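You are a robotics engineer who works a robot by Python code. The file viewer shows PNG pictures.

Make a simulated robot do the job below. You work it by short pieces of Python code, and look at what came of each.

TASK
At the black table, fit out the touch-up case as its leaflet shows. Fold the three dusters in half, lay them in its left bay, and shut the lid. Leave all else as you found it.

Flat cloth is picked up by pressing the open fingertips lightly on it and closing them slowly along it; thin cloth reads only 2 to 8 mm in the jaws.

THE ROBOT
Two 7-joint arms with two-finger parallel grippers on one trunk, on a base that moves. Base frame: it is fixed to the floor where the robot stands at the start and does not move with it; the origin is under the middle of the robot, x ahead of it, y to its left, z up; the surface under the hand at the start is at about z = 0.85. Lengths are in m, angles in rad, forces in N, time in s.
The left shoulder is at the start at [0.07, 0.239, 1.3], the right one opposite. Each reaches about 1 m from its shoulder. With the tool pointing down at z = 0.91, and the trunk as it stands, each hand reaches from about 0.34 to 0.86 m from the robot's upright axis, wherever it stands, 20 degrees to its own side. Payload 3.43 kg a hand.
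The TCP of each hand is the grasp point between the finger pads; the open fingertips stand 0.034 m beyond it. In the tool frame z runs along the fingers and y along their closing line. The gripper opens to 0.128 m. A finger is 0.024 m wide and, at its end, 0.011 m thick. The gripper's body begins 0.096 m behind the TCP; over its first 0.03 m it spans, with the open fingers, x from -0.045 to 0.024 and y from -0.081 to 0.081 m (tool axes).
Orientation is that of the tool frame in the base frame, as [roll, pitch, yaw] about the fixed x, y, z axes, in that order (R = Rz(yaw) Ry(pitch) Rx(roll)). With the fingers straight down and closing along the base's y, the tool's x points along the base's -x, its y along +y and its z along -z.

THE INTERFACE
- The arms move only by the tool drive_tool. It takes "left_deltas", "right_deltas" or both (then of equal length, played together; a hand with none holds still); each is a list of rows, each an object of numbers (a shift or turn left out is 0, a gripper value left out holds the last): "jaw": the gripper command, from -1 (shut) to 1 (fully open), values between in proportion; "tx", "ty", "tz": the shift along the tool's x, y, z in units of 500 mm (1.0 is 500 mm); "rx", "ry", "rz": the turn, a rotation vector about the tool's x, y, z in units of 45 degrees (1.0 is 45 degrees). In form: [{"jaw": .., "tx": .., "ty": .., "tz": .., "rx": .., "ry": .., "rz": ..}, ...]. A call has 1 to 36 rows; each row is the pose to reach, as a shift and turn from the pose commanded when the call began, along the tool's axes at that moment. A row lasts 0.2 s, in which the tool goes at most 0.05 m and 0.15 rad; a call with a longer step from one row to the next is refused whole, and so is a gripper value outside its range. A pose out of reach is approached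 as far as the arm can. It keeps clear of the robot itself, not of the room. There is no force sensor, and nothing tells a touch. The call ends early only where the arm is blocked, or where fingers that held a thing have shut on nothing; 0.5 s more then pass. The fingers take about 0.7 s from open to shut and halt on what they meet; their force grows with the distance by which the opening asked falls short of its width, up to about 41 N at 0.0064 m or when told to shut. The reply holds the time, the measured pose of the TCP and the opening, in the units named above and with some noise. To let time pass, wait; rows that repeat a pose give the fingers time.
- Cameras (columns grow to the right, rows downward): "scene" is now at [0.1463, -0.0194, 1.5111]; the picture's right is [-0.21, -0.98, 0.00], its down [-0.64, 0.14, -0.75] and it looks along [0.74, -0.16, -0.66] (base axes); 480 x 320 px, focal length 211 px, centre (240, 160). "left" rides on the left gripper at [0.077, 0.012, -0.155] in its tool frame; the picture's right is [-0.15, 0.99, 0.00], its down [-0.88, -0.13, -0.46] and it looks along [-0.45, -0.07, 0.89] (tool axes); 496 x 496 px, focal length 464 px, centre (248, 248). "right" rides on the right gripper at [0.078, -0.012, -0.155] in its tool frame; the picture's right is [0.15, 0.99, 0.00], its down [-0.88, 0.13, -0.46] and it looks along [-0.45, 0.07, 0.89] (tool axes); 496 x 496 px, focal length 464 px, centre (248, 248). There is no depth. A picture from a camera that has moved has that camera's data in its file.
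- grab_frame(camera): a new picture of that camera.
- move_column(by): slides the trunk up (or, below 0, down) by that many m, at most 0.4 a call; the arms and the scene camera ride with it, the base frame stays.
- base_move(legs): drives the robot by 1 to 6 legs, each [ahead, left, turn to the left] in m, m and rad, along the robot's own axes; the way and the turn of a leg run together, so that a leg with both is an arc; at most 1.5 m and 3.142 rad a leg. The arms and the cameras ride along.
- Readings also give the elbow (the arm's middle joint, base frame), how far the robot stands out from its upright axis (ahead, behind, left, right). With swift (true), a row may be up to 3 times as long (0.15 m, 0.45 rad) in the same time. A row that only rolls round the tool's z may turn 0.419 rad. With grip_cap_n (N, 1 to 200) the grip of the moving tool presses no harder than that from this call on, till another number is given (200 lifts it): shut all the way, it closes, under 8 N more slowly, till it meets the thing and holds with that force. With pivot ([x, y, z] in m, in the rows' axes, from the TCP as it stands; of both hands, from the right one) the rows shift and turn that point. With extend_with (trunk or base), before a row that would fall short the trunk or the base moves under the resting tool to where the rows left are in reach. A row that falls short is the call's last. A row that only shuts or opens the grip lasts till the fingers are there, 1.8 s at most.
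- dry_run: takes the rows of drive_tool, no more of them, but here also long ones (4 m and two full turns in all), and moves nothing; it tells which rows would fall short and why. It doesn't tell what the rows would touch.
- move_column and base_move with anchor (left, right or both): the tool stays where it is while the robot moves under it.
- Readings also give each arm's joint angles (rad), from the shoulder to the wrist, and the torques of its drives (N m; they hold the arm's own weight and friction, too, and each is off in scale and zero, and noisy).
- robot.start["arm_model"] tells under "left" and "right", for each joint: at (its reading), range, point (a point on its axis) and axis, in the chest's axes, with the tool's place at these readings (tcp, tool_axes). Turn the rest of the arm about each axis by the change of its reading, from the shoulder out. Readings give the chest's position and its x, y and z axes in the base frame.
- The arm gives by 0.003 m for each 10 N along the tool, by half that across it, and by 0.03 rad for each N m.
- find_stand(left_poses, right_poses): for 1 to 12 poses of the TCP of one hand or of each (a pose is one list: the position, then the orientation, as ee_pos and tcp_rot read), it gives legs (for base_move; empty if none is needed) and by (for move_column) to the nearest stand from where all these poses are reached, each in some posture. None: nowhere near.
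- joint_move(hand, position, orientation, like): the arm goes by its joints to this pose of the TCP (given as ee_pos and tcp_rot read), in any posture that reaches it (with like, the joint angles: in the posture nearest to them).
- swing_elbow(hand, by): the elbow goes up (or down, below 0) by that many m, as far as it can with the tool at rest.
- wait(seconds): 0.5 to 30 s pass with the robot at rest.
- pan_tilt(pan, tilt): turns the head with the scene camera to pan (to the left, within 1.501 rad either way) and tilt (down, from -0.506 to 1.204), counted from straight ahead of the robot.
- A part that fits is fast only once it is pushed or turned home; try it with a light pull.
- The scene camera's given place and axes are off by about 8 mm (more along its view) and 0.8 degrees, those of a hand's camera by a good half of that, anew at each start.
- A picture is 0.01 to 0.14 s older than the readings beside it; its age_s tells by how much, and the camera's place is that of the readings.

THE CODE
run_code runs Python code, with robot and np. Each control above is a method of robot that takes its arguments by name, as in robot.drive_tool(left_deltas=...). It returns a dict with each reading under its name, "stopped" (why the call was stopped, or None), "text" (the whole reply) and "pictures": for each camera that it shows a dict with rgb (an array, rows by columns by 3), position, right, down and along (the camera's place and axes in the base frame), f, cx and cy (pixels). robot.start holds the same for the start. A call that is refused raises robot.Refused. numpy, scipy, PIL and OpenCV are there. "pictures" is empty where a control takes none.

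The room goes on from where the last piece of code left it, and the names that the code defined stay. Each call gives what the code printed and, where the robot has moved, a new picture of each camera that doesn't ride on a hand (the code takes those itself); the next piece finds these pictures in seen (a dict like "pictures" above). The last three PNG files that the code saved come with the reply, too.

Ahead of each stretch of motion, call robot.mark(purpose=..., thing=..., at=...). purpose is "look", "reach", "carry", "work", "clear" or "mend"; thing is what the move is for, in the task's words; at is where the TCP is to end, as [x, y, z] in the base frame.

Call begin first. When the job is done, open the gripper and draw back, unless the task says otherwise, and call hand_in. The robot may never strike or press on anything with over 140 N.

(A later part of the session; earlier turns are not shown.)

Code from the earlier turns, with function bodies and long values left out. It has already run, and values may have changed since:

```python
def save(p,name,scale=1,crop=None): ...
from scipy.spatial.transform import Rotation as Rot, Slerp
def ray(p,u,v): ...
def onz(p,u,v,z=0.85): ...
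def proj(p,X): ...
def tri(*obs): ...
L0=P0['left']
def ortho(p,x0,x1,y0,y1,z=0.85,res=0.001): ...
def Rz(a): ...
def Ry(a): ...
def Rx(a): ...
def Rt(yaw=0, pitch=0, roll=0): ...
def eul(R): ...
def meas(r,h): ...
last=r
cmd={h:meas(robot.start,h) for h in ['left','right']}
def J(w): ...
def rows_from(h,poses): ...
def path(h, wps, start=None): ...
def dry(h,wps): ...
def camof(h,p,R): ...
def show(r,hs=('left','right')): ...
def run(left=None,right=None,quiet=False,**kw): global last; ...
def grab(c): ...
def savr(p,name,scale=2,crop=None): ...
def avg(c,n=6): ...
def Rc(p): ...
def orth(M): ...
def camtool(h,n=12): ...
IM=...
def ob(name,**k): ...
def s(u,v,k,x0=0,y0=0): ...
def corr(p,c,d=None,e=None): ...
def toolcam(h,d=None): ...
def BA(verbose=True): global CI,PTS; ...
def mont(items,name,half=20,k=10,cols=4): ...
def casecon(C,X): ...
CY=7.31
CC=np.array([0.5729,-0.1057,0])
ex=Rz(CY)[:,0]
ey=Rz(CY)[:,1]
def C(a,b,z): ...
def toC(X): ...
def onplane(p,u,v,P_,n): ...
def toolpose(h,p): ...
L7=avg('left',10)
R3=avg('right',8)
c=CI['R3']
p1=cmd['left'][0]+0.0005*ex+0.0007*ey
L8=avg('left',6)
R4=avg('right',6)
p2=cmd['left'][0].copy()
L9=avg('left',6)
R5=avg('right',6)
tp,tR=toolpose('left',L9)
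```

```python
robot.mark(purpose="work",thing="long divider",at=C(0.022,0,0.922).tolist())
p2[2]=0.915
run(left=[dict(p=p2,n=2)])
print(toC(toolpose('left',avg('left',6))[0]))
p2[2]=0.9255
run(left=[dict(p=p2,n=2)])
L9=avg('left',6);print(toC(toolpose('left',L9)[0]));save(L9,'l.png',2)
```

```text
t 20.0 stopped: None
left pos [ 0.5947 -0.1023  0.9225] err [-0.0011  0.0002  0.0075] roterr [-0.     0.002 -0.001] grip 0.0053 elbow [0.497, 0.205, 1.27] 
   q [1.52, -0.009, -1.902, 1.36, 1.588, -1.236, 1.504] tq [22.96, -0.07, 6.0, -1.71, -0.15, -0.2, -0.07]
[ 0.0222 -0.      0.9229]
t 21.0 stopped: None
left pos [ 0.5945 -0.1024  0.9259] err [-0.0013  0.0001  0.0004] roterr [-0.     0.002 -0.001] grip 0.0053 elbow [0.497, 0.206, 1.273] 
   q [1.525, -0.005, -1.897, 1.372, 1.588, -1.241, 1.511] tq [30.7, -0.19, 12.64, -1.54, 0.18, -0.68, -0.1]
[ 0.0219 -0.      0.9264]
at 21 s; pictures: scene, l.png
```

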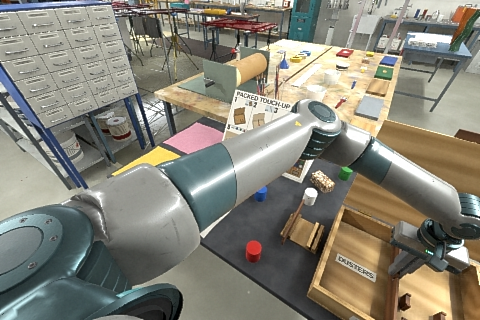

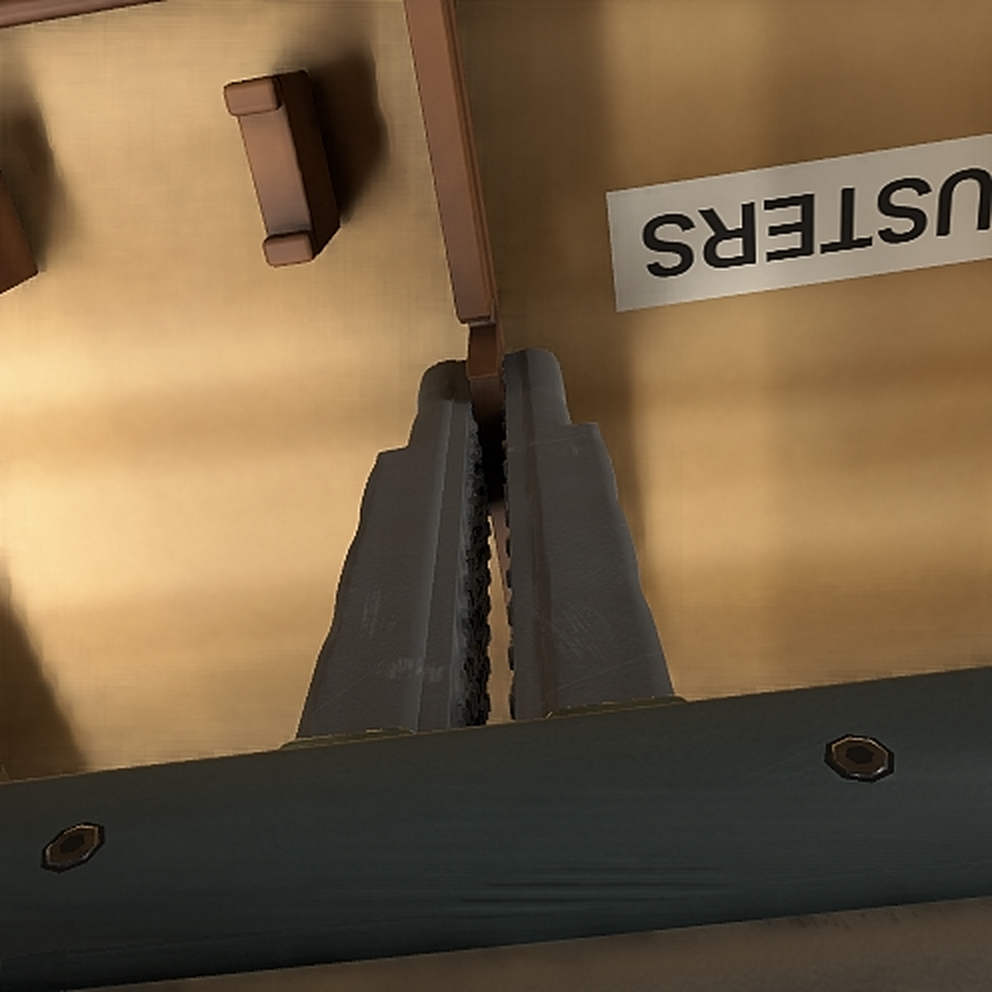

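```python
Bf=PTS['B'];Bn=PTS['Bn'];print(toC(Bf),toC(Bn),np.linalg.norm(Bf-Bn))
dv=(Bf-Bn)/np.linalg.norm(Bf-Bn);ya=np.degrees(np.arctan2(dv[1],dv[0]));print(ya)
g=(Bf+Bn)/2-0.0195*dv;g[2]=0.919;g+=[0.0008,-0.0003,0]
p2[2]=0.920
run(left=[dict(p=p2,n=1)],quiet=True)
robot.mark(purpose="clear",thing="long divider",at=(p2+[0,0,0.08]).tolist())
run(left=[dict(j=J(0.032),n=1)],quiet=True)
robot.mark(purpose="reach",thing="short divider",at=g.tolist())
run(left=[dict(p=p2+[0,0,0.06],v=0.03),dict(p=p2+[-0.005,0.03,0.085]),dict(p=g+[0,-0.03,0.085],R=Rt(ya)),dict(p=g+[0,0,0.06]),dict(p=g,n=3)])
L10=avg('left',6);R5=avg('right',6)
save(R5,'r.png',4,(170,0,496,330));save(L10,'l.png',2)
```

```text
[0.1132 0.2983 0.9118] [-0.0612  0.2974  0.9118] 0.17442516878182787
7.598834398377386
t 26.0 stopped: None
left pos [0.5411 0.1907 0.9201] err [-0.0011  0.0006  0.0011] roterr [-0.002  0.004  0.002] grip 0.0322 elbow [0.426, 0.48, 1.294] 
   q [1.585, 0.663, -2.005, 1.943, 1.417, -1.171, 1.44] tq [25.46, -0.35, 11.54, 0.22, -0.09, 0.26, 0.02]
at 26 s; pictures: scene, r.png, l.png
```

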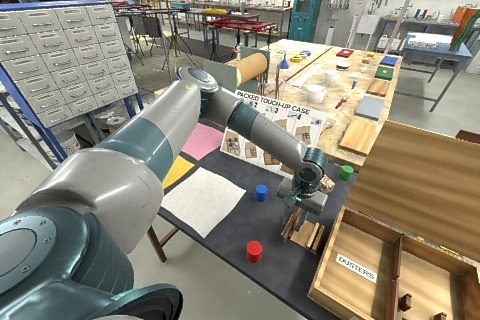

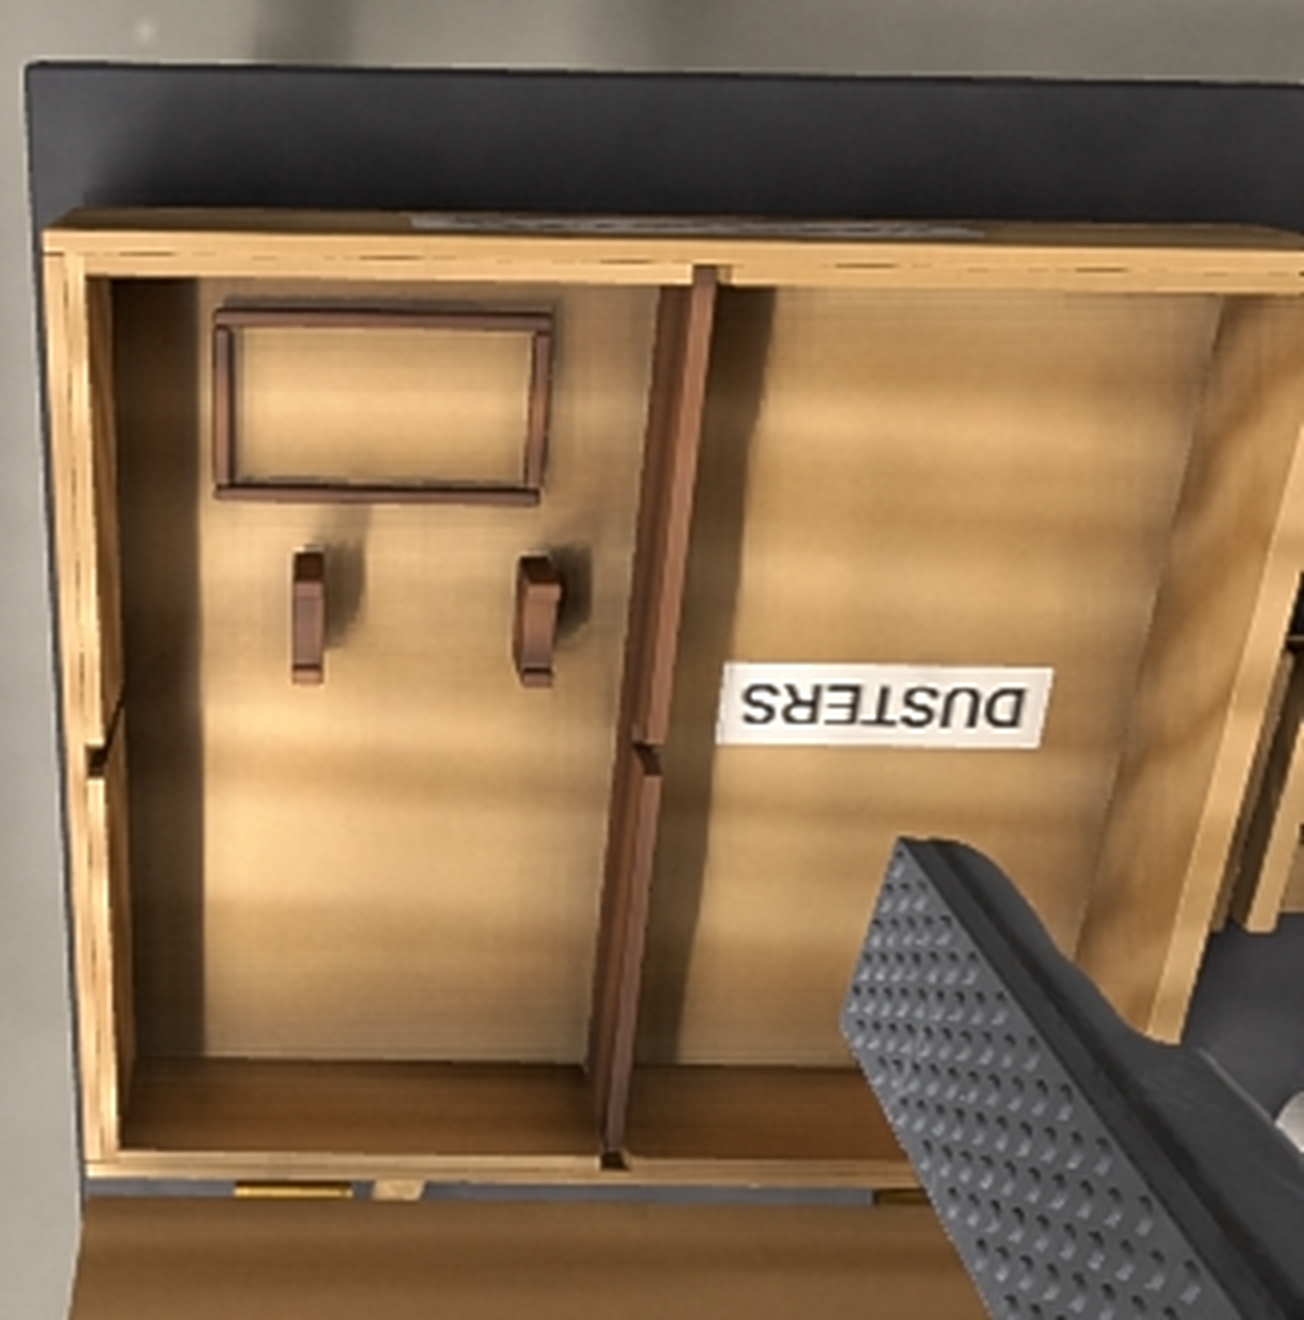

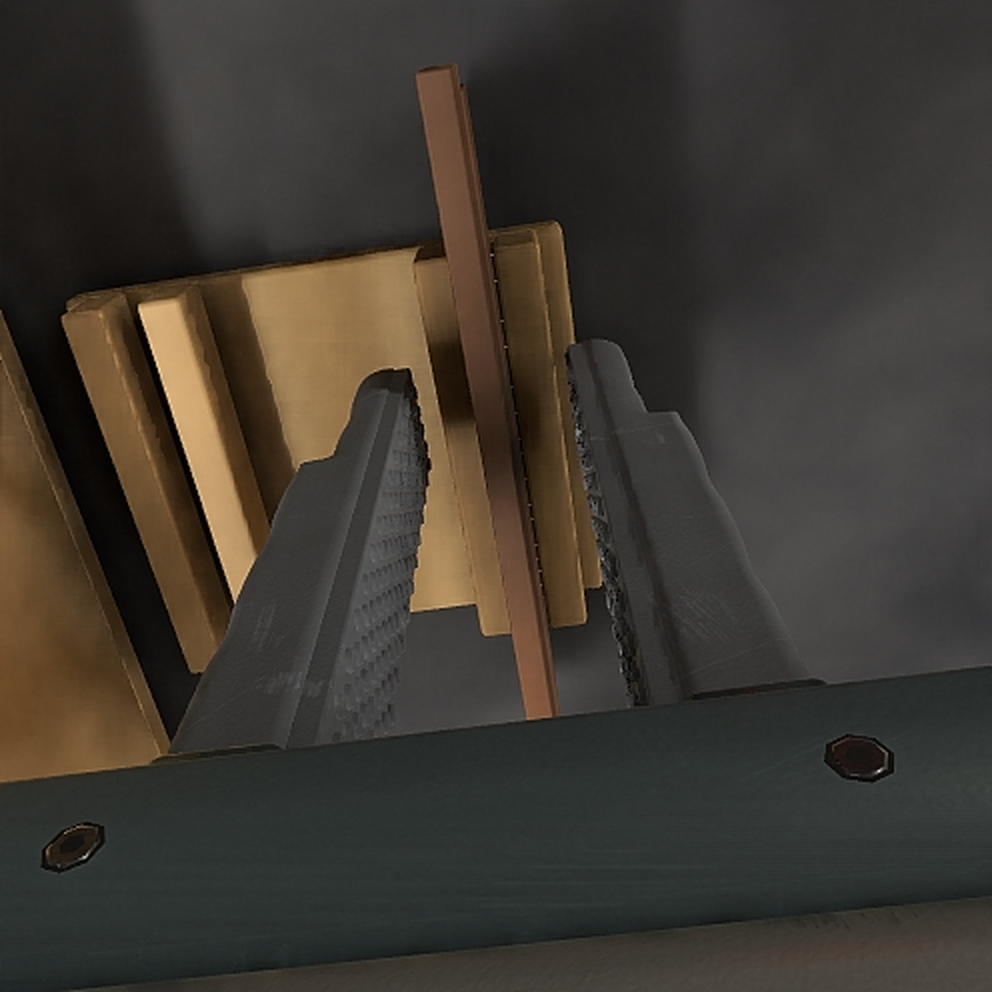

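```python
run(left=[dict(j=-1,n=2)],quiet=True)
L11=avg('left',6);tp,tR=toolpose('left',L11);print(tp,last['left_grip_width'])
tc=toolcam('left');print('near end in tool',onz(tc,436/2,68/2,tp[2]-0.9118))
off=((Bf+Bn)/2-tp)@dv;print(off)
hov=C(0.0,-0.0865+off,0.994)
w=[dict(p=g+[0,0,0.035],v=0.02),dict(p=g+[0,-0.003,0.09]),dict(p=hov+[0.0008,-0.0003,0.02],R=Rt(CY-90)),dict(p=hov+[0.0008,-0.0003,0],n=2)]
dry('left',w)
```

```text
[0.5411 0.1904 0.9205] 0.005
near end in tool [0.0683 0.0004 0.0087]
0.019841747733046033
every row is in reach
at 27 s; pictures: scene
```

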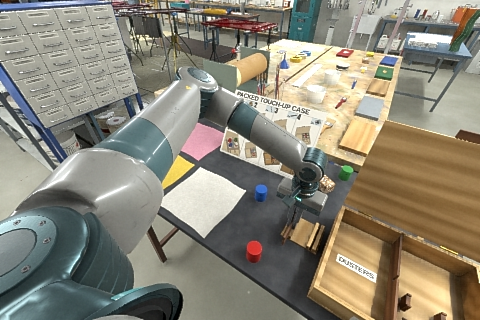

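```python
off=0.0193
hov=C(0.0,-0.0865+off,0.994)
w=[dict(p=g+[0,0,0.035],v=0.02),dict(p=g+[0,-0.003,0.09]),dict(p=hov+[0.0008,-0.0003,0.02],R=Rt(CY-90)),dict(p=hov+[0.0008,-0.0003,0],n=2)]
robot.mark(purpose="carry",thing="short divider",at=C(0,-0.0865+off,0.923).tolist())
run(left=w)
L12=avg('left',8);R6=avg('right',6)
tp,tR=toolpose('left',L12);print(toC(tp),Rot.from_matrix(Rt(CY-90).T@tR).as_rotvec())
save(R6,'r.png',5,(170,100,420,300));save(L12,'l.png',3)
```

```text
t 31.5 stopped: None
left pos [ 0.5811 -0.172   0.9946] err [-0.0012  0.0007  0.0006] roterr [-0.004  0.002 -0.002] grip 0.005 elbow [0.49, 0.149, 1.304] 
   q [1.599, -0.138, -1.806, 1.285, 1.66, -1.349, -0.033] tq [29.82, 0.04, 12.63, -1.9, 0.17, 0.04, 0.0]
[ 0.0002 -0.0665  0.9951] [-0.0043  0.0011 -0.0004]
at 31 s; pictures: scene, r.png, l.png
```

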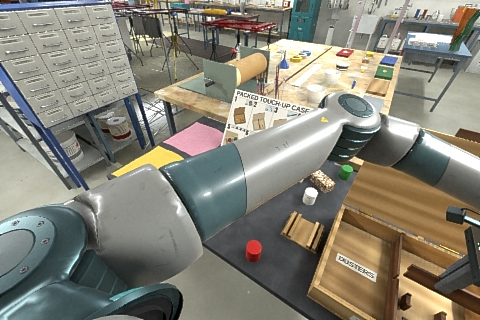

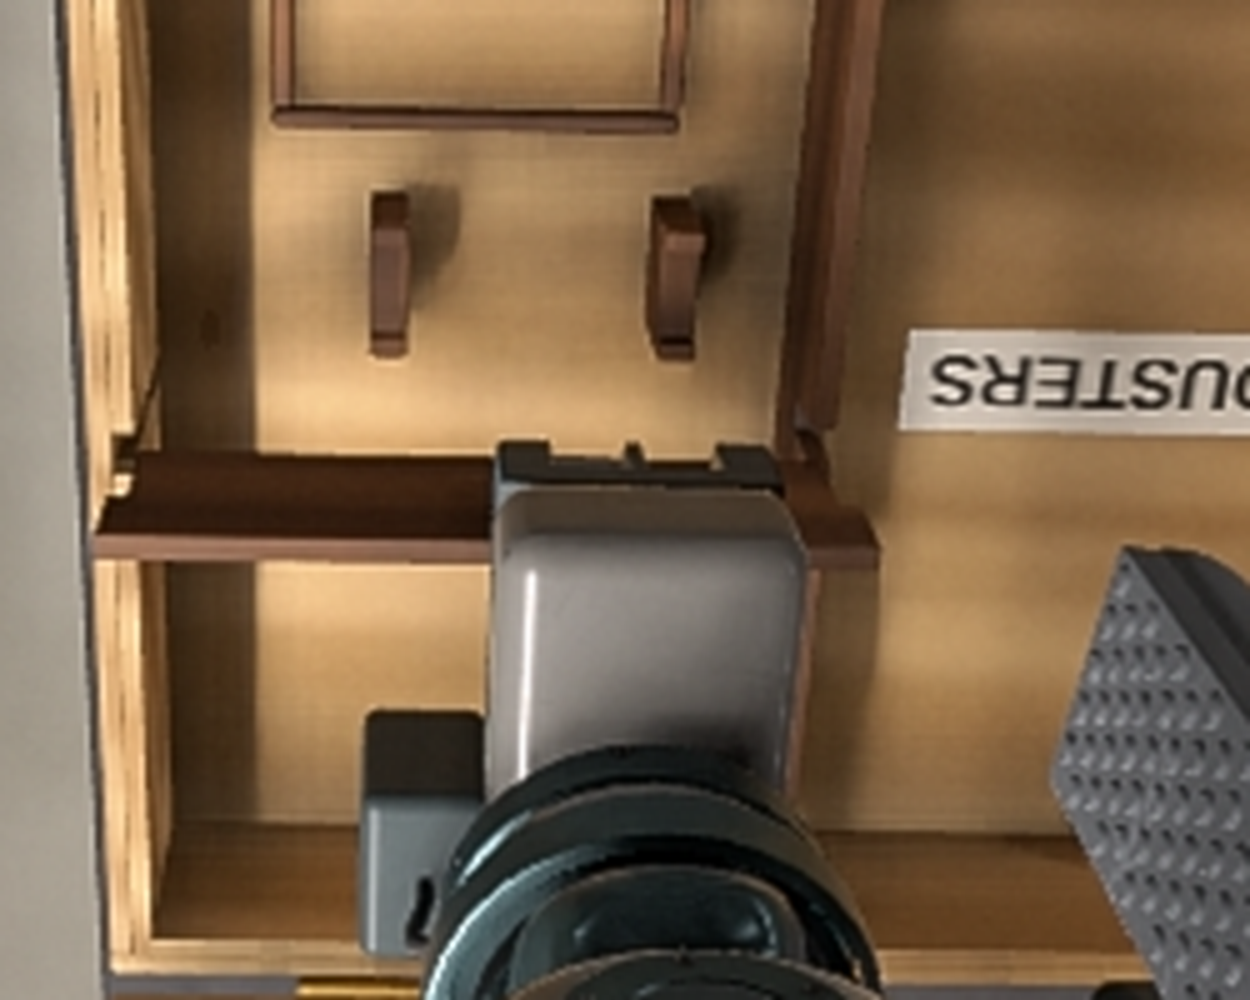

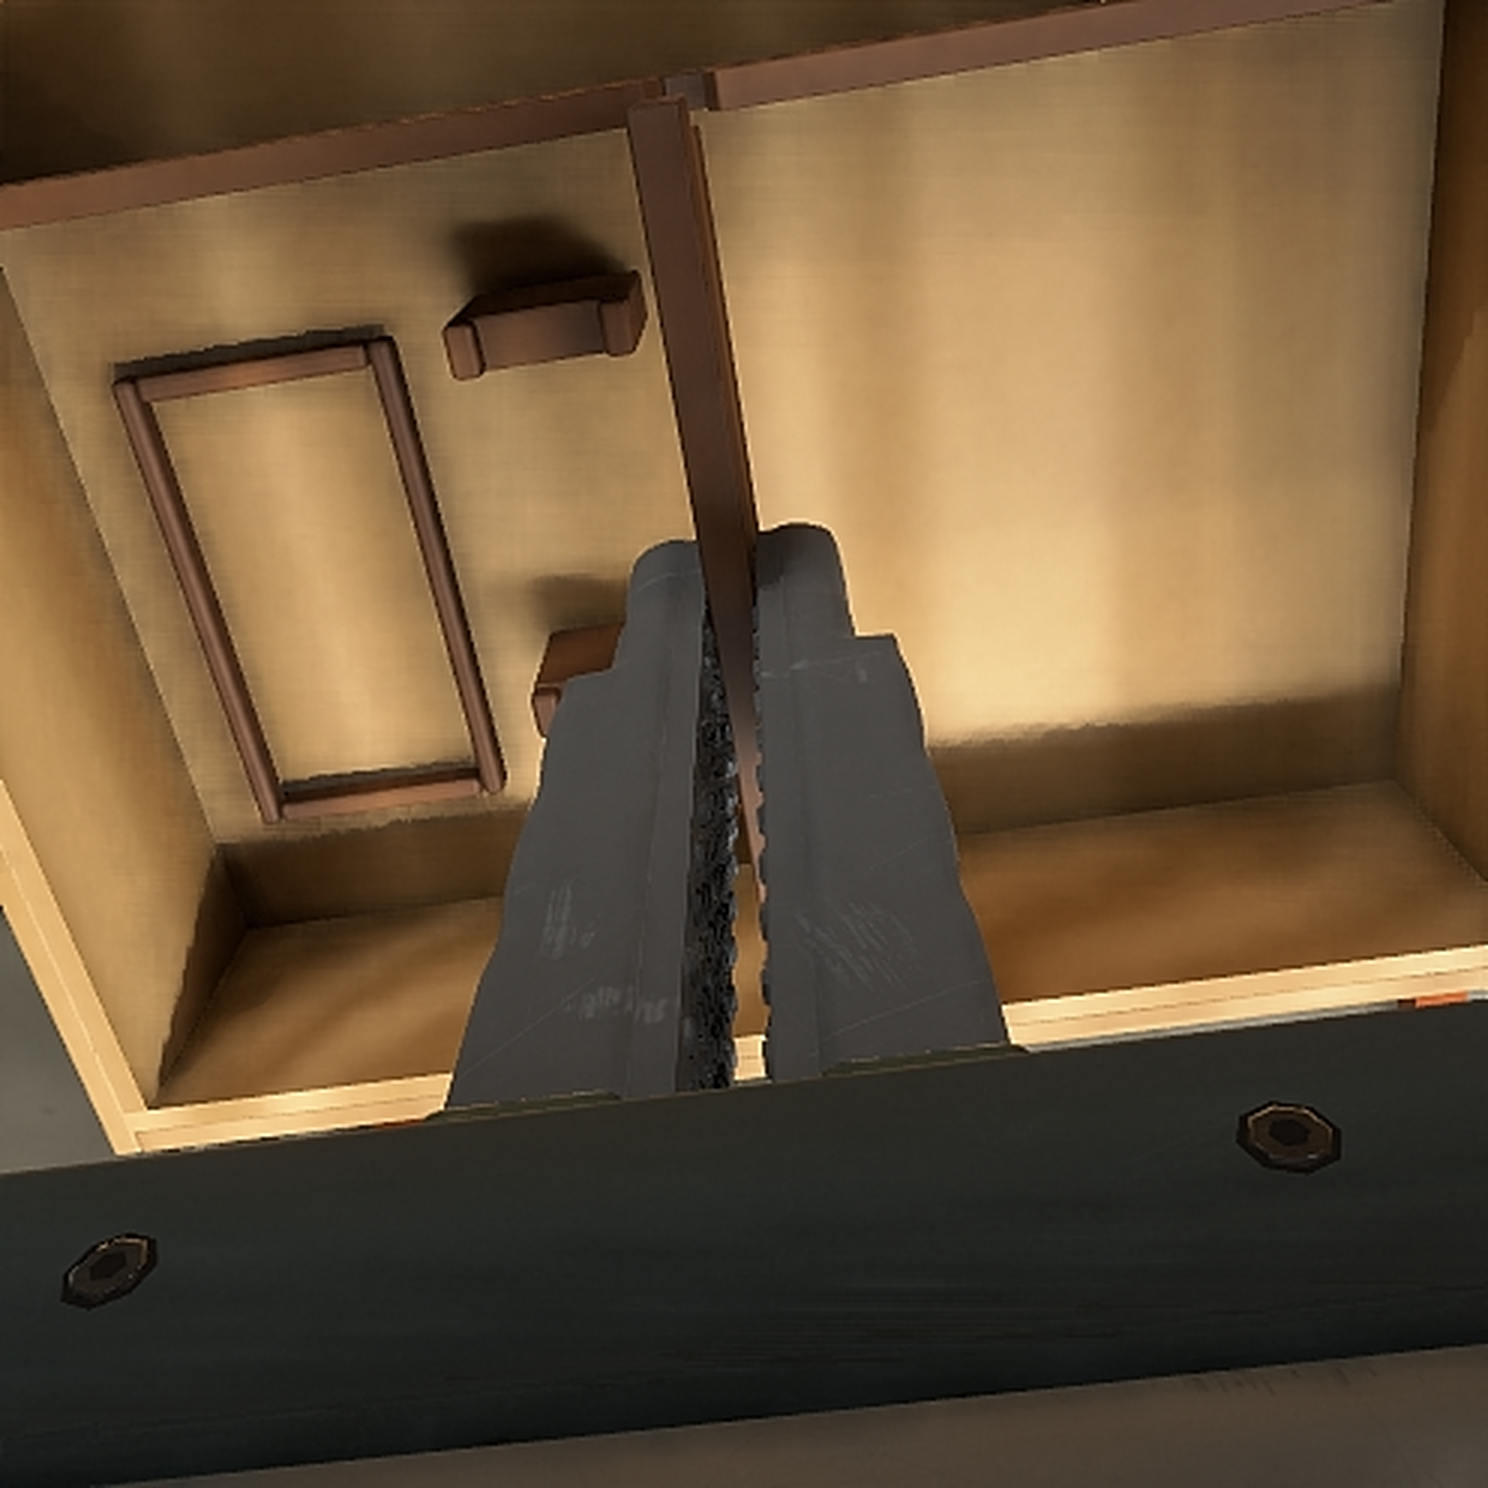

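```python
IM['L12']=(L12,'left');IM['R6']=(R6,'right')
ob('rest1n',L12=s(463,349,3),R6=s(684,241,5,170,100));ob('rest1f',L12=s(617,329,3),R6=s(678,351,5,170,100))
ob('rest2n',R6=s(389,235,5,170,100));ob('rest2f',R6=s(388,348,5,170,100))
ob('flBR',L12=s(1395,780,3));ob('cFR',L12=s(118,1157,3))
ob('lab3',R6=s(910,329,5,170,100));ob('lab4',R6=s(899,430,5,170,100));ob('cBR',R6=s(111,972,5,170,100))
ob('inFR',L12=s(146,1108,3),R1=(162+29,38+31.0))
BA(True)
c=CI['L12']
print('notch',[toC(onz(c,u/3,v/3,0.915)) for u,v in [(660,79),(712,72),(720,109)]])
print('held near end',[toC(onz(c,u/3,v/3,0.9864)) for u,v in [(629,104),(682,96)]])
print('wall inner',[toC(onz(c,u/3,v/3,0.9255)) for u,v in [(146,1108),(1002,1001),(1488,943)]])
c=CI['R6']
print('held ends',[toC(onz(c,170+u/5,100+v/5,0.9864)) for u,v in [(94,535),(94,559),(878,547),(878,568)]])
print('held bottom',[toC(onz(c,170+u/5,100+v/5,0.9324)) for u,v in [(139,451)]])
print('slot',[toC(onz(c,170+u/5,100+v/5,0.9255)) for u,v in [(112,434),(131,434),(113,475)]])
```

```text
res blue S2 [0.1244 0.8755]
res rest1f L6 [-0.9253  0.1107]
fing left [ 0.1071 -0.4516]
fing left [0.2459 0.0263]
fing left [-0.0172 -0.1885]
fing left [-0.2053  0.9443]
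fing right [-0.0045 -0.1799]
fing right [ 0.0741 -0.2653]
fing right [0.049  1.3022]
fing right [-0.1084 -0.5564]
{'left': array([-0.0006,  0.0038,  0.0026,  0.0074,  0.002 ,  0.0025]), 'right': array([ 0.0021, -0.0026,  0.0013, -0.0061, -0.0018,  0.0017]), 'scene': array([ 0.0014, -0.0002,  0.0109,  0.0161,  0.0075, -0.0023])} [0.0118 0.0331] 48.4097378231458
A [0.7142 0.1323 0.912 ]
B [0.6475 0.2042 0.9119]
cBL [0.6997 0.0922 0.926 ]
D [0.7702 0.2671 0.8524]
E [0.5415 0.0326 0.8611]
F [0.569  0.0361 0.8611]
white [0.7026 0.2012 0.9024]
H [0.5775 0.1143 0.912 ]
lab3 [ 0.5553 -0.0766  0.8611]
lab4 [ 0.5832 -0.0727  0.8611]
cFR [ 0.4474 -0.3045  0.926 ]
cBR [ 0.7457 -0.2662  0.926 ]
blue [0.5926 0.3528 0.903 ]
green [0.9217 0.1474 0.9065]
leafTR [0.9153 0.2928 1.1148]
Hn [0.5676 0.1129 0.9072]
fs1 [ 0.4307 -0.1297  0.926 ]
fs2 [ 0.4293 -0.1187  0.926 ]
Bn [0.4746 0.1811 0.9119]
hR1 [ 0.742  -0.2154  0.9287]
hR2 [ 0.7359 -0.1752  0.9301]
flBR [ 0.7339 -0.257   0.8602]
rest1n [ 0.532  -0.1466  0.8931]
rest1f [ 0.56   -0.1431  0.8954]
rest2n [ 0.5413 -0.2187  0.8946]
rest2f [ 0.5693 -0.2153  0.8956]
inFR [ 0.4566 -0.2911  0.9266]
notch [array([-0.002,  0.003,  0.915]), array([0.006 , 0.0027, 0.915 ]), array([ 0.0064, -0.0025,  0.915 ])]
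held near end [array([-0.0021,  0.0019,  0.9864]), array([0.0036, 0.0019, 0.9864])]
wall inner [array([-0.1398, -0.1699,  0.9255]), array([ 0.0368, -0.1697,  0.9255]), array([ 0.1313, -0.1703,  0.9255])]
held ends [array([-0.0029, -0.1726,  0.9864]), array([ 0.0028, -0.1728,  0.9864]), array([-0.0028,  0.0003,  0.9864]), array([0.0022, 0.0009, 0.9864])]
held bottom [array([-0.0026, -0.1679,  0.9324])]
slot [array([-0.0043, -0.1751,  0.9255]), array([-0.0044, -0.1705,  0.9255]), array([ 0.0063, -0.1752,  0.9255])]
at 31 s; pictures: none, as the robot has not moved
```

```python
p1=cmd['left'][0]+0.0005*ex-0.0009*ey
def zz(p,z): q=np.array(p,float);q[2]=z;return q
r=run(left=[dict(p=zz(p1,0.991)),dict(p=zz(p1,0.945),v=0.008)])
L13=avg('left',3)
if r['left_ee_pos'][2]-0.945<0.0025 and not r['stopped']:
    r=run(left=[dict(p=zz(p1,0.926),v=0.008),dict(p=zz(p1,0.918),v=0.004)])
L14=avg('left',6);R7=avg('right',6)
print(toC(toolpose('left',L14)[0]))
save(R7,'r.png',5,(170,100,420,300));save(L14,'l.png',2)
```

```text
t 33.2 stopped: None
left pos [ 0.5821 -0.1724  0.9461] err [-0.0008  0.0011  0.0011] roterr [-0.004  0.002  0.   ] grip 0.005 elbow [0.488, 0.144, 1.271] 
   q [1.522, -0.15, -1.84, 1.244, 1.602, -1.307, -0.045] tq [29.0, -0.82, 12.16, -1.9, -0.14, 0.19, -0.03]
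t 34.6 stopped: None
left pos [ 0.5821 -0.1729  0.9231] err [-0.0008  0.0006  0.0051] roterr [-0.006  0.004  0.   ] grip 0.005 elbow [0.486, 0.139, 1.259] 
   q [1.494, -0.164, -1.871, 1.215, 1.592, -1.276, -0.056] tq [24.58, -0.32, 8.39, -1.02, 0.11, 0.42, -0.11]
[ 0.0013 -0.0676  0.9234]
at 35 s; pictures: scene, r.png, l.png
```

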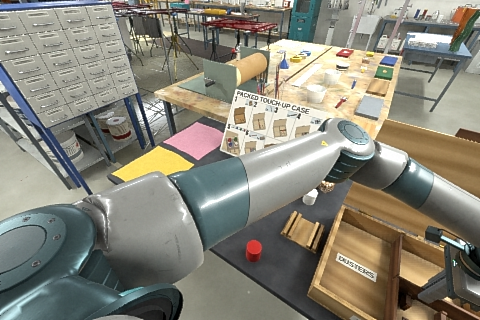

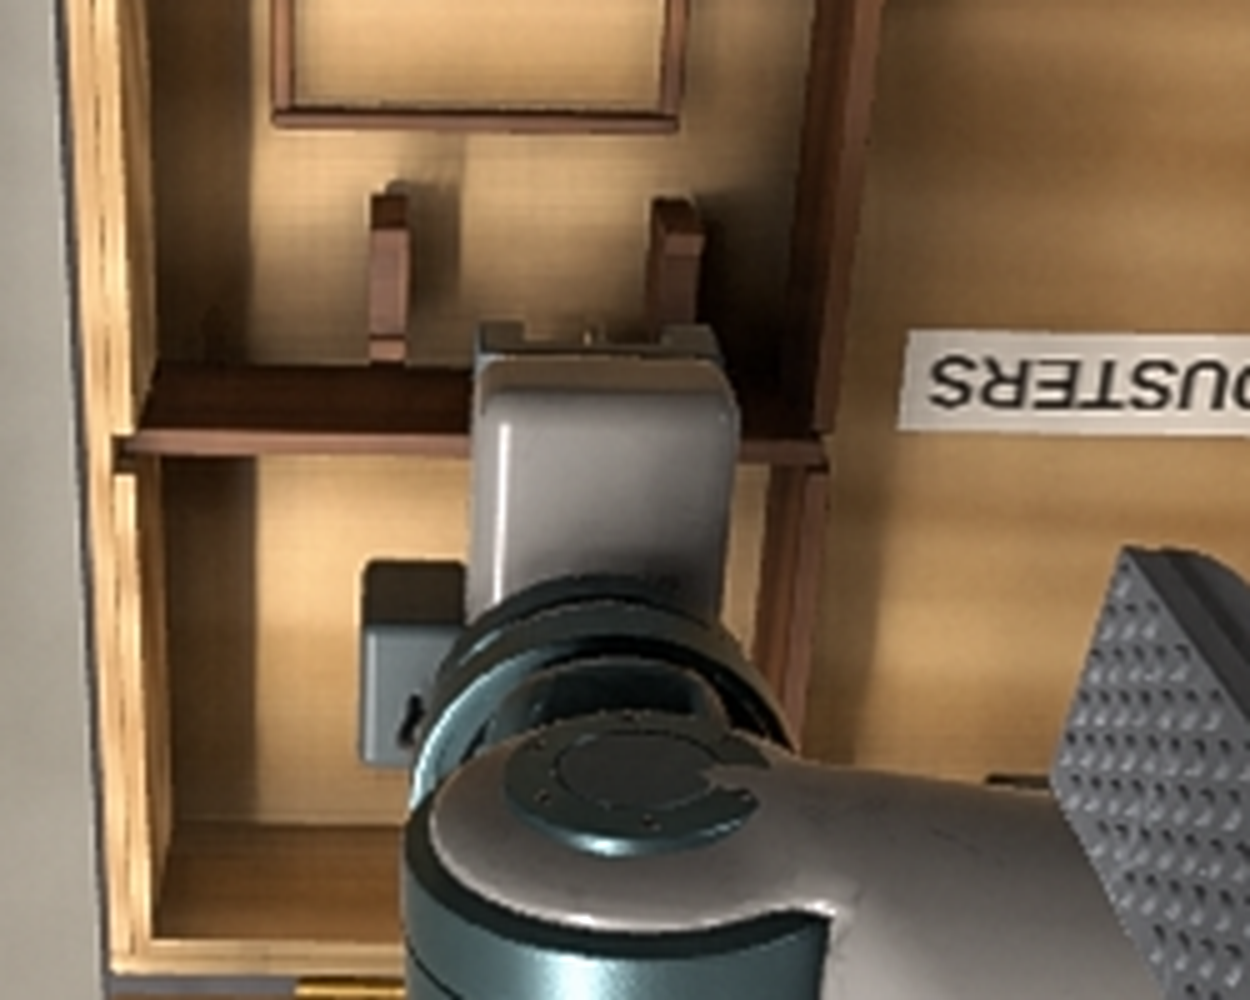

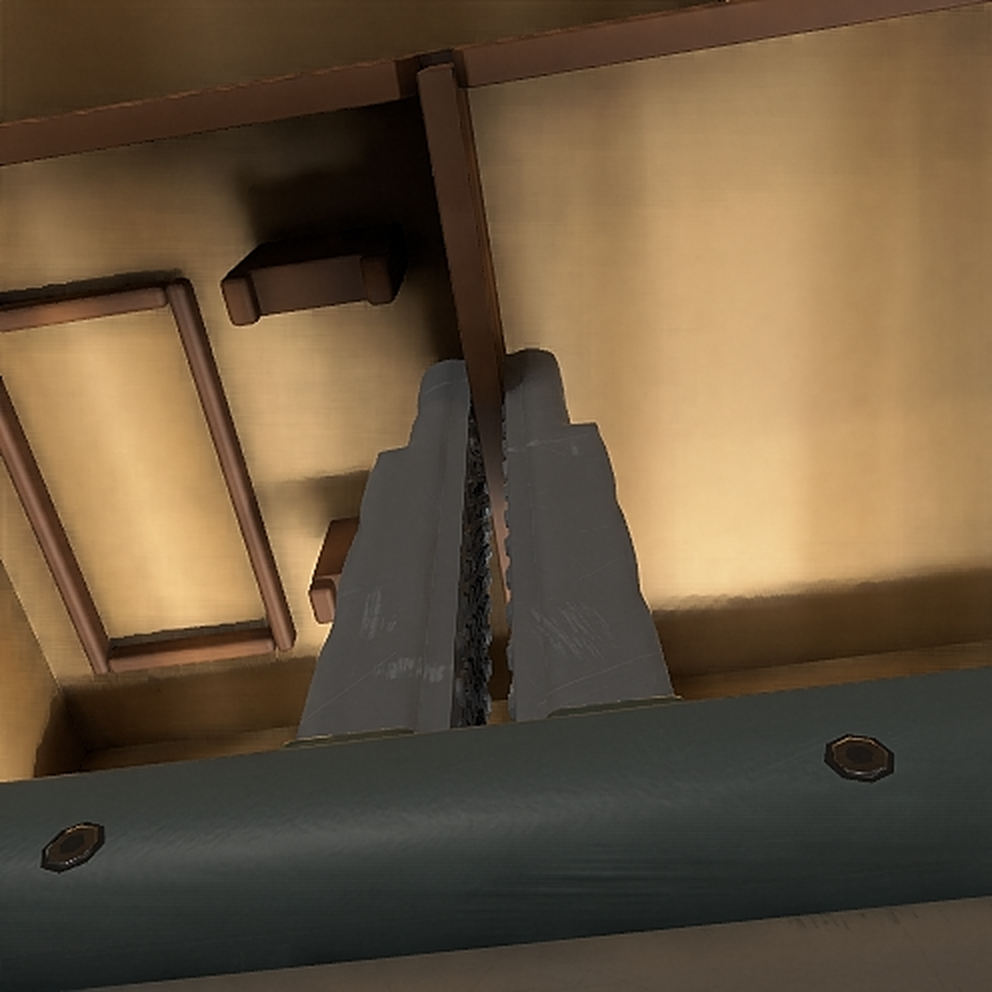

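```python
cS0=CI['S0'];cS2=CI['S2'];cL0=CI['L0']
for nm,(u,v),b in [('TL',s(467,314,3),0.1805),('TR',s(806,271,3),-0.1805)]:
    print(nm,toC(onplane(cS0,u,v,C(0,b,0),ey)))
print('TL',toC(tri((cS0,*s(467,314,3)),(cS2,*s(1120,177,6,200,90)))[0]), toC(onplane(cS2,*s(1120,177,6,200,90),C(0,0.1805,0),ey)))
print('lid R edge',[toC(onplane(CI['R1'],u/3,v/3,C(0,-0.1805,0),ey)) for u,v in [(572,900),(539,1155)]])
print('lid L edge',[toC(onplane(CI['L2'],u/3,v/3,C(0,0.1805,0),ey)) for u,v in [(350,968),(358,975),(272,1138)]])
for nm,uv in dict(blue=(208,625),red=(249,706),green=(127,735),c1=(240,570),c2=(315,729)).items(): print(nm,toC(onz(cL0,uv[0]/2,uv[1]/2,0.875)))
print('knob',toC(onz(cL0,153/2,710/2,0.905)),toC(onz(cL0,165/2,683/2,0.875)))
for n in ['green','white','blue','D','leafTR']: print(n,toC(PTS[n]))
print('table back',toC(onz(cL0,320/2,738/2)),toC(onz(cL0,620/2,675/2)),'front',toC(onz(CI['R1'],160+83/5,80/5)))
print('robot',toC([0,0,0]),toC([0.07,0.239,1.3]))
save(L0,'a.png',7,(20,260,240,400))
```

```text
TL [0.3374 0.1805 1.1742]
TR [ 0.1983 -0.1805  1.2322]
TL [0.2372 0.1746 1.2152] [0.162  0.1805 1.2452]
lid R edge [array([ 0.1519, -0.1805,  0.939 ]), array([ 0.1845, -0.1805,  1.0634])]
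lid L edge [array([0.1538, 0.1805, 0.9334]), array([0.1587, 0.1805, 0.9308]), array([0.1718, 0.1805, 0.9956])]
blue [0.3181 0.0904 0.875 ]
red [0.3868 0.0902 0.875 ]
green [ 0.3872 -0.0005  0.875 ]
c1 [0.2853 0.1265 0.875 ]
c2 [0.4179 0.126  0.875 ]
knob [0.352  0.0464 0.905 ] [0.3533 0.0438 0.875 ]
green [0.3781 0.2067 0.9065]
white [0.1677 0.2879 0.9024]
blue [0.0778 0.4522 0.903 ]
D [0.2432 0.3446 0.8524]
leafTR [0.3903 0.3517 1.1148]
table back [0.4458 0.1147 0.85  ] [0.4502 0.3366 0.85  ] front [-0.1885 -0.1929  0.85  ]
robot [-0.5548  0.1777  0.    ] [-0.455   0.4059  1.3   ]
at 35 s; pictures: a.png
```

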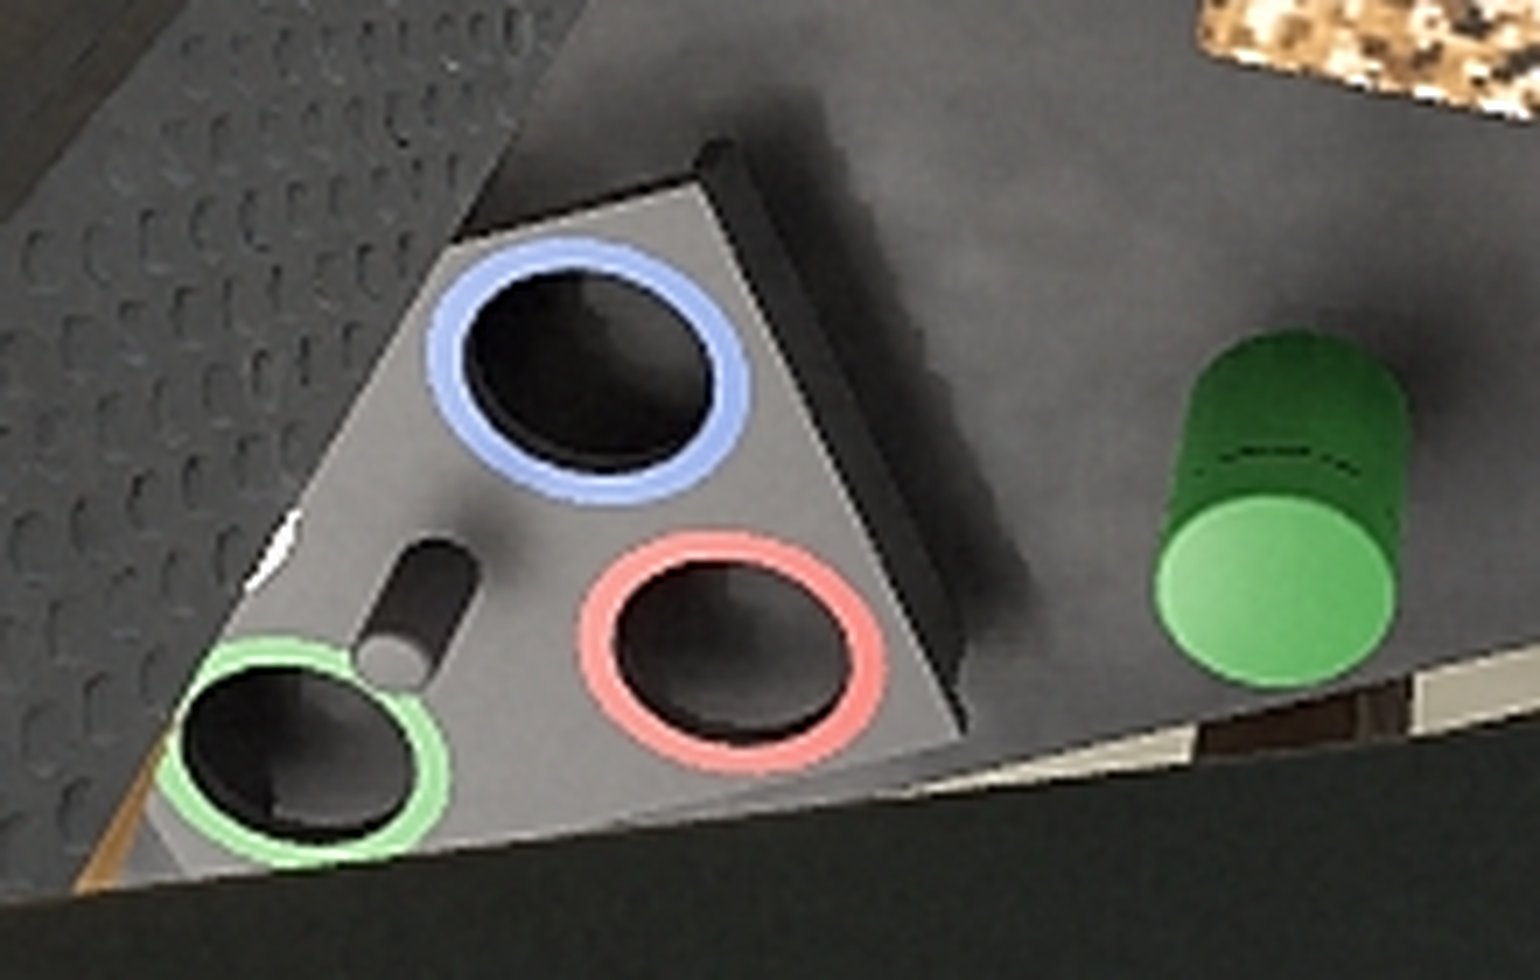

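```python
AM=robot.start['arm_model']
def chest(r):
    return np.array(r['chest position'],float),orth(np.array(r['chest axes'],float).T)
def fk(h,q,ch):
    m=AM[h];R=np.eye(3);t=np.zeros(3);pts=[];axs=[]
    for i in range(7):
        a=np.array(m['axis'][i]);a=a/np.linalg.norm(a);p=np.array(m['point'][i])
        pts.append(R@p+t);axs.append(R@a)
        Ri=Rot.from_rotvec(a*(q[i]-m['at'][i])).as_matrix()
        t=t+R@(p-Ri@p);R=R@Ri
    tcp=R@np.array(m['tcp'])+t;Rt_=R@orth(np.array(m['tool_axes']).T)
    c,Rc_=ch
    return Rc_@tcp+c,Rc_@Rt_,np.array(pts)@Rc_.T+c,np.array(axs)@Rc_.T
def ik(h,q0,p,R,ch,it=40):
    q=np.array(q0,float);rg=np.array(AM[h]['range'])
    for _ in range(it):
        t,Rr,pts,axs=fk(h,q,ch)
        e=np.concatenate([p-t,0.3*Rot.from_matrix(R@Rr.T).as_rotvec()])
        if np.linalg.norm(e)<1e-4: break
        Jm=np.vstack([np.cross(axs,t-pts).T,0.3*axs.T])
        dq=Jm.T@np.linalg.solve(Jm@Jm.T+1e-4*np.eye(6),e)
        q=np.clip(q+dq*min(1,0.25/np.abs(dq).max()),rg[:,0]+0.03,rg[:,1]-0.03)
    return q,np.linalg.norm(e)
def iktrack(h,q0,p,R,ch):
    p0,R0_,_,_=fk(h,q0,ch);rv=Rot.from_matrix(R0_.T@R).as_rotvec();q=q0
    n=int(max(np.linalg.norm(p-p0)/0.04,np.linalg.norm(rv)/0.15))+1
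    for i in range(1,n+1): q,e=ik(h,q,p0+(p-p0)*i/n,R0_@Rot.from_rotvec(rv*i/n).as_matrix(),ch,8 if i<n else 40)
    return q,e
ch=chest(last);q=last['left_joint angles'];t,R_,pts,_=fk('left',q,ch);print(t,last['left_ee_pos'],pts,last['left_elbow'])
# obstacles as point clouds (case coordinates)
def grid(o,u,v,st=0.012):
    o,u,v=map(np.array,(o,u,v));A,B=np.meshgrid(np.linspace(0,1,int(np.linalg.norm(u)/st)+2),np.linspace(0,1,int(np.linalg.norm(v)/st)+2));return o+A.reshape(-1,1)*u+B.reshape(-1,1)*v
def W(Xc): return np.asarray(Xc)@Rz(CY).T+CC
LID=np.vstack([grid([0.152,-0.181,0.933],[0,0.362,0],[0.078,0,0.29]),grid([0.160,-0.181,0.931],[0,0.362,0],[0.078,0,0.29]),grid([0.24,-0.04,1.22],[0,0.08,0],[0.025,0,0.012])])
LEAF=grid([0.243,0.345,0.853],[0,0.42,0],[0.147,0,0.262])
OBST={'lid':W(LID),'leaf':W(LEAF)}
def segd(Pn,a,b):
    d=b-a;s_=np.clip((Pn-a)@d/(d@d),0,1);return np.linalg.norm(Pn-a-s_[:,None]*d,axis=1)
def boxd(Pt,lo,hi): return np.linalg.norm(np.maximum(np.maximum(np.array(lo)-Pt,Pt-np.array(hi)),0),axis=1)
def handclear(h,t,R,Pn,wd=0.128):
    Pt=(Pn-t)@R;sg=1 if h=='left' else -1
    return dict(fing=min(boxd(Pt,[-.013,wd/2,-.1],[.013,wd/2+0.018,.034]).min(),boxd(Pt,[-.013,-wd/2-0.018,-.1],[.013,-wd/2,.034]).min()),
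      body=boxd(Pt,[-.045,-.081,-.16],[.026,.081,-.096]).min(),cam=boxd(Pt,[.02,sg*.012-.025,-.2],[.105,sg*.012+.025,-.14]).min(),
      plug=boxd(Pt,[-.08,-.03,-.2],[0,.03,-.14]).min())
def clear(h,q,ch,obst=None,wd=0.128):
    t,R,pts,_=fk(h,q,ch);out={}
    for k,Pn in (obst or OBST).items():
        d=handclear(h,t,R,Pn,wd)
        d['wrist']=segd(Pn,t-0.17*R[:,2],pts[5]).min()-0.055
        d['fore']=min(segd(Pn,pts[5],pts[4]).min()-0.052,segd(Pn,pts[4],pts[3]).min()-0.06)
        d['upper']=segd(Pn,pts[3],pts[1]).min()-0.07
        m=min(d,key=d.get);out[k]=(m,round(float(d[m]),3))
    return out
def chat(a,b,hd,dz=0):
    Rh=Rz(CY+hd);return C(a,b,1.2992+dz)+Rh@[0.0052,0,0],Rh
q0=np.array([1.756,0.513,-1.854,1.861,1.669,-1.346,1.447])
for ba,bb,dz in [(-0.555,0.178,0),(-0.47,0.178,0),(-0.47,0.178,0.1),(-0.47,0.28,0),(-0.42,0.178,0),(-0.42,0.178,0.1)]:
    ch_=chat(ba,bb,-CY if ba<-0.55 else 0,dz)
    for yaw,pit in [(0,0),(-90,20),(-90,35),(-60,25),(-70,35),(-45,30)]:
        R_=Rt(CY+yaw,pit)
        q,e=iktrack('left',q0,C(0.352,0.045,0.91),R_,ch_)
        q2,e2=iktrack('left',q0,C(0.071,-0.086,0.92),R_,ch_)
        print(ba,bb,dz,yaw,pit,round(e,3),clear('left',q,ch_,wd=0.04),q.round(1),round(e2,3),clear('left',q2,ch_,wd=0.04)['lid'])
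```

```text
[ 0.578  -0.173   0.9254] [0.5821, -0.1729, 0.9231] [[ 0.0692  0.1613  1.3004]
 [ 0.0692  0.2374  1.3006]
 [ 0.1956  0.2164  1.2909]
 [ 0.4849  0.1367  1.259 ]
 [ 0.5359  0.0412  1.2285]
 [ 0.5762 -0.1739  1.1614]
 [ 0.5766 -0.1736  1.1064]] [0.486, 0.139, 1.259]
-0.555 0.178 0 0 0 0.126 {'lid': ('fore', -0.05), 'leaf': ('body', 0.176)} [ 1.4 -0.1 -1.8  0.3  1.8 -1.3  0.6] 0.0 ('plug', 0.034)
-0.555 0.178 0 -90 20 0.106 {'lid': ('fore', -0.048), 'leaf': ('cam', 0.119)} [ 1.3 -0.2 -1.5  0.1  1.9 -1.2 -1.3] 0.0 ('body', 0.018)
-0.555 0.178 0 -90 35 0.091 {'lid': ('fore', -0.017), 'leaf': ('cam', 0.088)} [ 1.3 -0.1 -1.4  0.1  2.  -1.1 -1.4] 0.0 ('body', 0.014)
-0.555 0.178 0 -60 25 0.067 {'lid': ('fore', -0.049), 'leaf': ('cam', 0.142)} [ 1.3 -0.2 -1.5  0.1  1.8 -1.  -0.8] 0.0 ('body', 0.035)
-0.555 0.178 0 -70 35 0.062 {'lid': ('fore', -0.03), 'leaf': ('cam', 0.106)} [ 1.3 -0.  -1.4  0.3  1.8 -0.9 -1. ] 0.0 ('body', 0.035)
-0.555 0.178 0 -45 30 0.037 {'lid': ('fore', -0.05), 'leaf': ('body', 0.162)} [ 1.3 -0.1 -1.6  0.4  1.7 -0.8 -0.3] 0.0 ('fing', 0.045)
-0.47 0.178 0 0 0 0.08 {'lid': ('fore', -0.051), 'leaf': ('body', 0.173)} [ 1.4 -0.4 -1.8  0.1  1.7 -1.3  0.5] 0.008 ('plug', 0.029)
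-0.47 0.178 0 -90 20 0.059 {'lid': ('fore', -0.047), 'leaf': ('cam', 0.116)} [ 1.3 -0.3 -1.6  0.1  1.8 -1.2 -1.3] 0.0 ('body', 0.018)
-0.47 0.178 0 -90 35 0.048 {'lid': ('fore', 0.0), 'leaf': ('cam', 0.09)} [ 1.3 -0.2 -1.4  0.3  1.9 -1.1 -1.3] 0.0 ('body', 0.014)
-0.47 0.178 0 -60 25 0.013 {'lid': ('fore', -0.048), 'leaf': ('cam', 0.136)} [ 1.3 -0.2 -1.6  0.4  1.7 -1.  -0.5] 0.0 ('body', 0.035)
-0.47 0.178 0 -70 35 0.006 {'lid': ('fore', -0.018), 'leaf': ('cam', 0.099)} [ 1.3 -0.2 -1.5  0.3  1.8 -0.9 -1. ] 0.0 ('body', 0.035)
-0.47 0.178 0 -45 30 0.0 {'lid': ('fore', -0.05), 'leaf': ('cam', 0.163)} [ 1.3 -0.1 -1.7  0.6  1.6 -0.8 -0. ] 0.0 ('fing', 0.045)
-0.47 0.178 0.1 0 0 0.114 {'lid': ('fore', -0.047), 'leaf': ('body', 0.151)} [ 1.3 -0.3 -1.8  0.3  1.7 -1.2  0.6] 0.043 ('plug', 0.01)
-0.47 0.178 0.1 -90 20 0.09 {'lid': ('fore', -0.049), 'leaf': ('cam', 0.116)} [ 1.2 -0.3 -1.6  0.1  1.8 -1.1 -1.3] 0.0 ('body', 0.018)
-0.47 0.178 0.1 -90 35 0.081 {'lid': ('fore', -0.01), 'leaf': ('cam', 0.089)} [ 1.1 -0.1 -1.4  0.4  1.9 -1.  -1.3] 0.0 ('body', 0.014)
-0.47 0.178 0.1 -60 25 0.051 {'lid': ('fore', -0.048), 'leaf': ('cam', 0.14)} [ 1.2 -0.2 -1.6  0.3  1.7 -0.8 -0.6] 0.0 ('body', 0.035)
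-0.47 0.178 0.1 -70 35 0.048 {'lid': ('fore', -0.026), 'leaf': ('cam', 0.104)} [ 1.1 -0.2 -1.4  0.3  1.8 -0.8 -1. ] 0.0 ('body', 0.035)
-0.47 0.178 0.1 -45 30 0.023 {'lid': ('fore', -0.048), 'leaf': ('cam', 0.163)} [ 1.2 -0.3 -1.6  0.1  1.7 -0.7 -0.5] 0.0 ('fing', 0.045)
-0.47 0.28 0 0 0 0.178 {'lid': ('cam', 0.0), 'leaf': ('body', 0.058)} [ 1.4 -0.3 -1.8  0.3  1.7 -1.3  0.8] 0.231 ('wrist', -0.048)
-0.47 0.28 0 -90 20 0.115 {'lid': ('body', 0.012), 'leaf': ('cam', 0.05)} [ 1.3 -0.4 -1.6  0.1  1.8 -1.2 -1.1] 0.053 ('body', 0.0)
-0.47 0.28 0 -90 35 0.085 {'lid': ('body', 0.0), 'leaf': ('cam', 0.077)} [ 1.3 -0.4 -1.4  0.1  1.9 -1.1 -1.3] 0.0 ('body', 0.014)
-0.47 0.28 0 -60 25 0.095 {'lid': ('fore', 0.014), 'leaf': ('cam', 0.064)} [ 1.3 -0.4 -1.6  0.1  1.7 -1.  -0.6] 0.021 ('body', 0.022)
-0.47 0.28 0 -70 35 0.065 {'lid': ('fore', 0.012), 'leaf': ('cam', 0.069)} [ 1.2 -0.3 -1.5  0.3  1.7 -0.9 -0.8] 0.0 ('body', 0.035)
-0.47 0.28 0 -45 30 0.117 {'lid': ('fore', -0.009), 'leaf': ('body', 0.099)} [ 1.3 -0.3 -1.7  0.3  1.6 -0.8 -0.1] 0.025 ('fing', 0.032)
-0.42 0.178 0 0 0 0.079 {'lid': ('fore', -0.051), 'leaf': ('body', 0.153)} [ 1.4 -0.3 -1.8  0.3  1.7 -1.3  0.7] 0.0 ('plug', 0.034)
-0.42 0.178 0 -90 20 0.013 {'lid': ('fore', -0.043), 'leaf': ('cam', 0.129)} [ 1.3 -0.3 -1.6  0.1  1.8 -1.2 -1.2] 0.0 ('body', 0.018)
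-0.42 0.178 0 -90 35 0.0 {'lid': ('fore', 0.012), 'leaf': ('cam', 0.099)} [ 1.3 -0.2 -1.5  0.3  1.9 -1.1 -1.3] 0.0 ('body', 0.014)
-0.42 0.178 0 -60 25 0.0 {'lid': ('fore', -0.021), 'leaf': ('cam', 0.136)} [ 1.4 -0.1 -1.7  0.8  1.6 -0.9 -0.2] 0.0 ('body', 0.035)
-0.42 0.178 0 -70 35 0.0 {'lid': ('fore', 0.012), 'leaf': ('cam', 0.1)} [ 1.3  0.  -1.6  0.8  1.7 -0.8 -0.5] 0.0 ('body', 0.035)
-0.42 0.178 0 -45 30 0.0 {'lid': ('fore', -0.035), 'leaf': ('fore', 0.161)} [ 1.4 -0.  -1.8  1.   1.4 -0.8  0.3] 0.0 ('fing', 0.045)
-0.42 0.178 0.1 0 0 0.084 {'lid': ('fore', -0.047), 'leaf': ('body', 0.142)} [ 1.2 -0.4 -1.8  0.1  1.7 -1.2  0.5] 0.013 ('plug', 0.026)
-0.42 0.178 0.1 -90 20 0.043 {'lid': ('fore', -0.037), 'leaf': ('cam', 0.119)} [ 1.2 -0.2 -1.6  0.3  1.8 -1.1 -1.1] 0.0 ('body', 0.018)
-0.42 0.178 0.1 -90 35 0.036 {'lid': ('fore', -0.01), 'leaf': ('cam', 0.093)} [ 1.1 -0.3 -1.4  0.1  1.9 -1.  -1.5] 0.0 ('body', 0.014)
-0.42 0.178 0.1 -60 25 0.0 {'lid': ('fore', -0.042), 'leaf': ('cam', 0.136)} [ 1.2 -0.2 -1.7  0.4  1.7 -0.8 -0.5] 0.0 ('body', 0.035)
-0.42 0.178 0.1 -70 35 0.0 {'lid': ('fore', -0.006), 'leaf': ('cam', 0.1)} [ 1.1 -0.1 -1.6  0.5  1.8 -0.8 -0.9] 0.0 ('body', 0.035)
-0.42 0.178 0.1 -45 30 0.0 {'lid': ('fore', -0.046), 'leaf': ('cam', 0.163)} [ 1.2 -0.1 -1.8  0.7  1.4 -0.6  0.1] 0.0 ('fing', 0.045)
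at 35 s; pictures: none, as the robot has not moved
```

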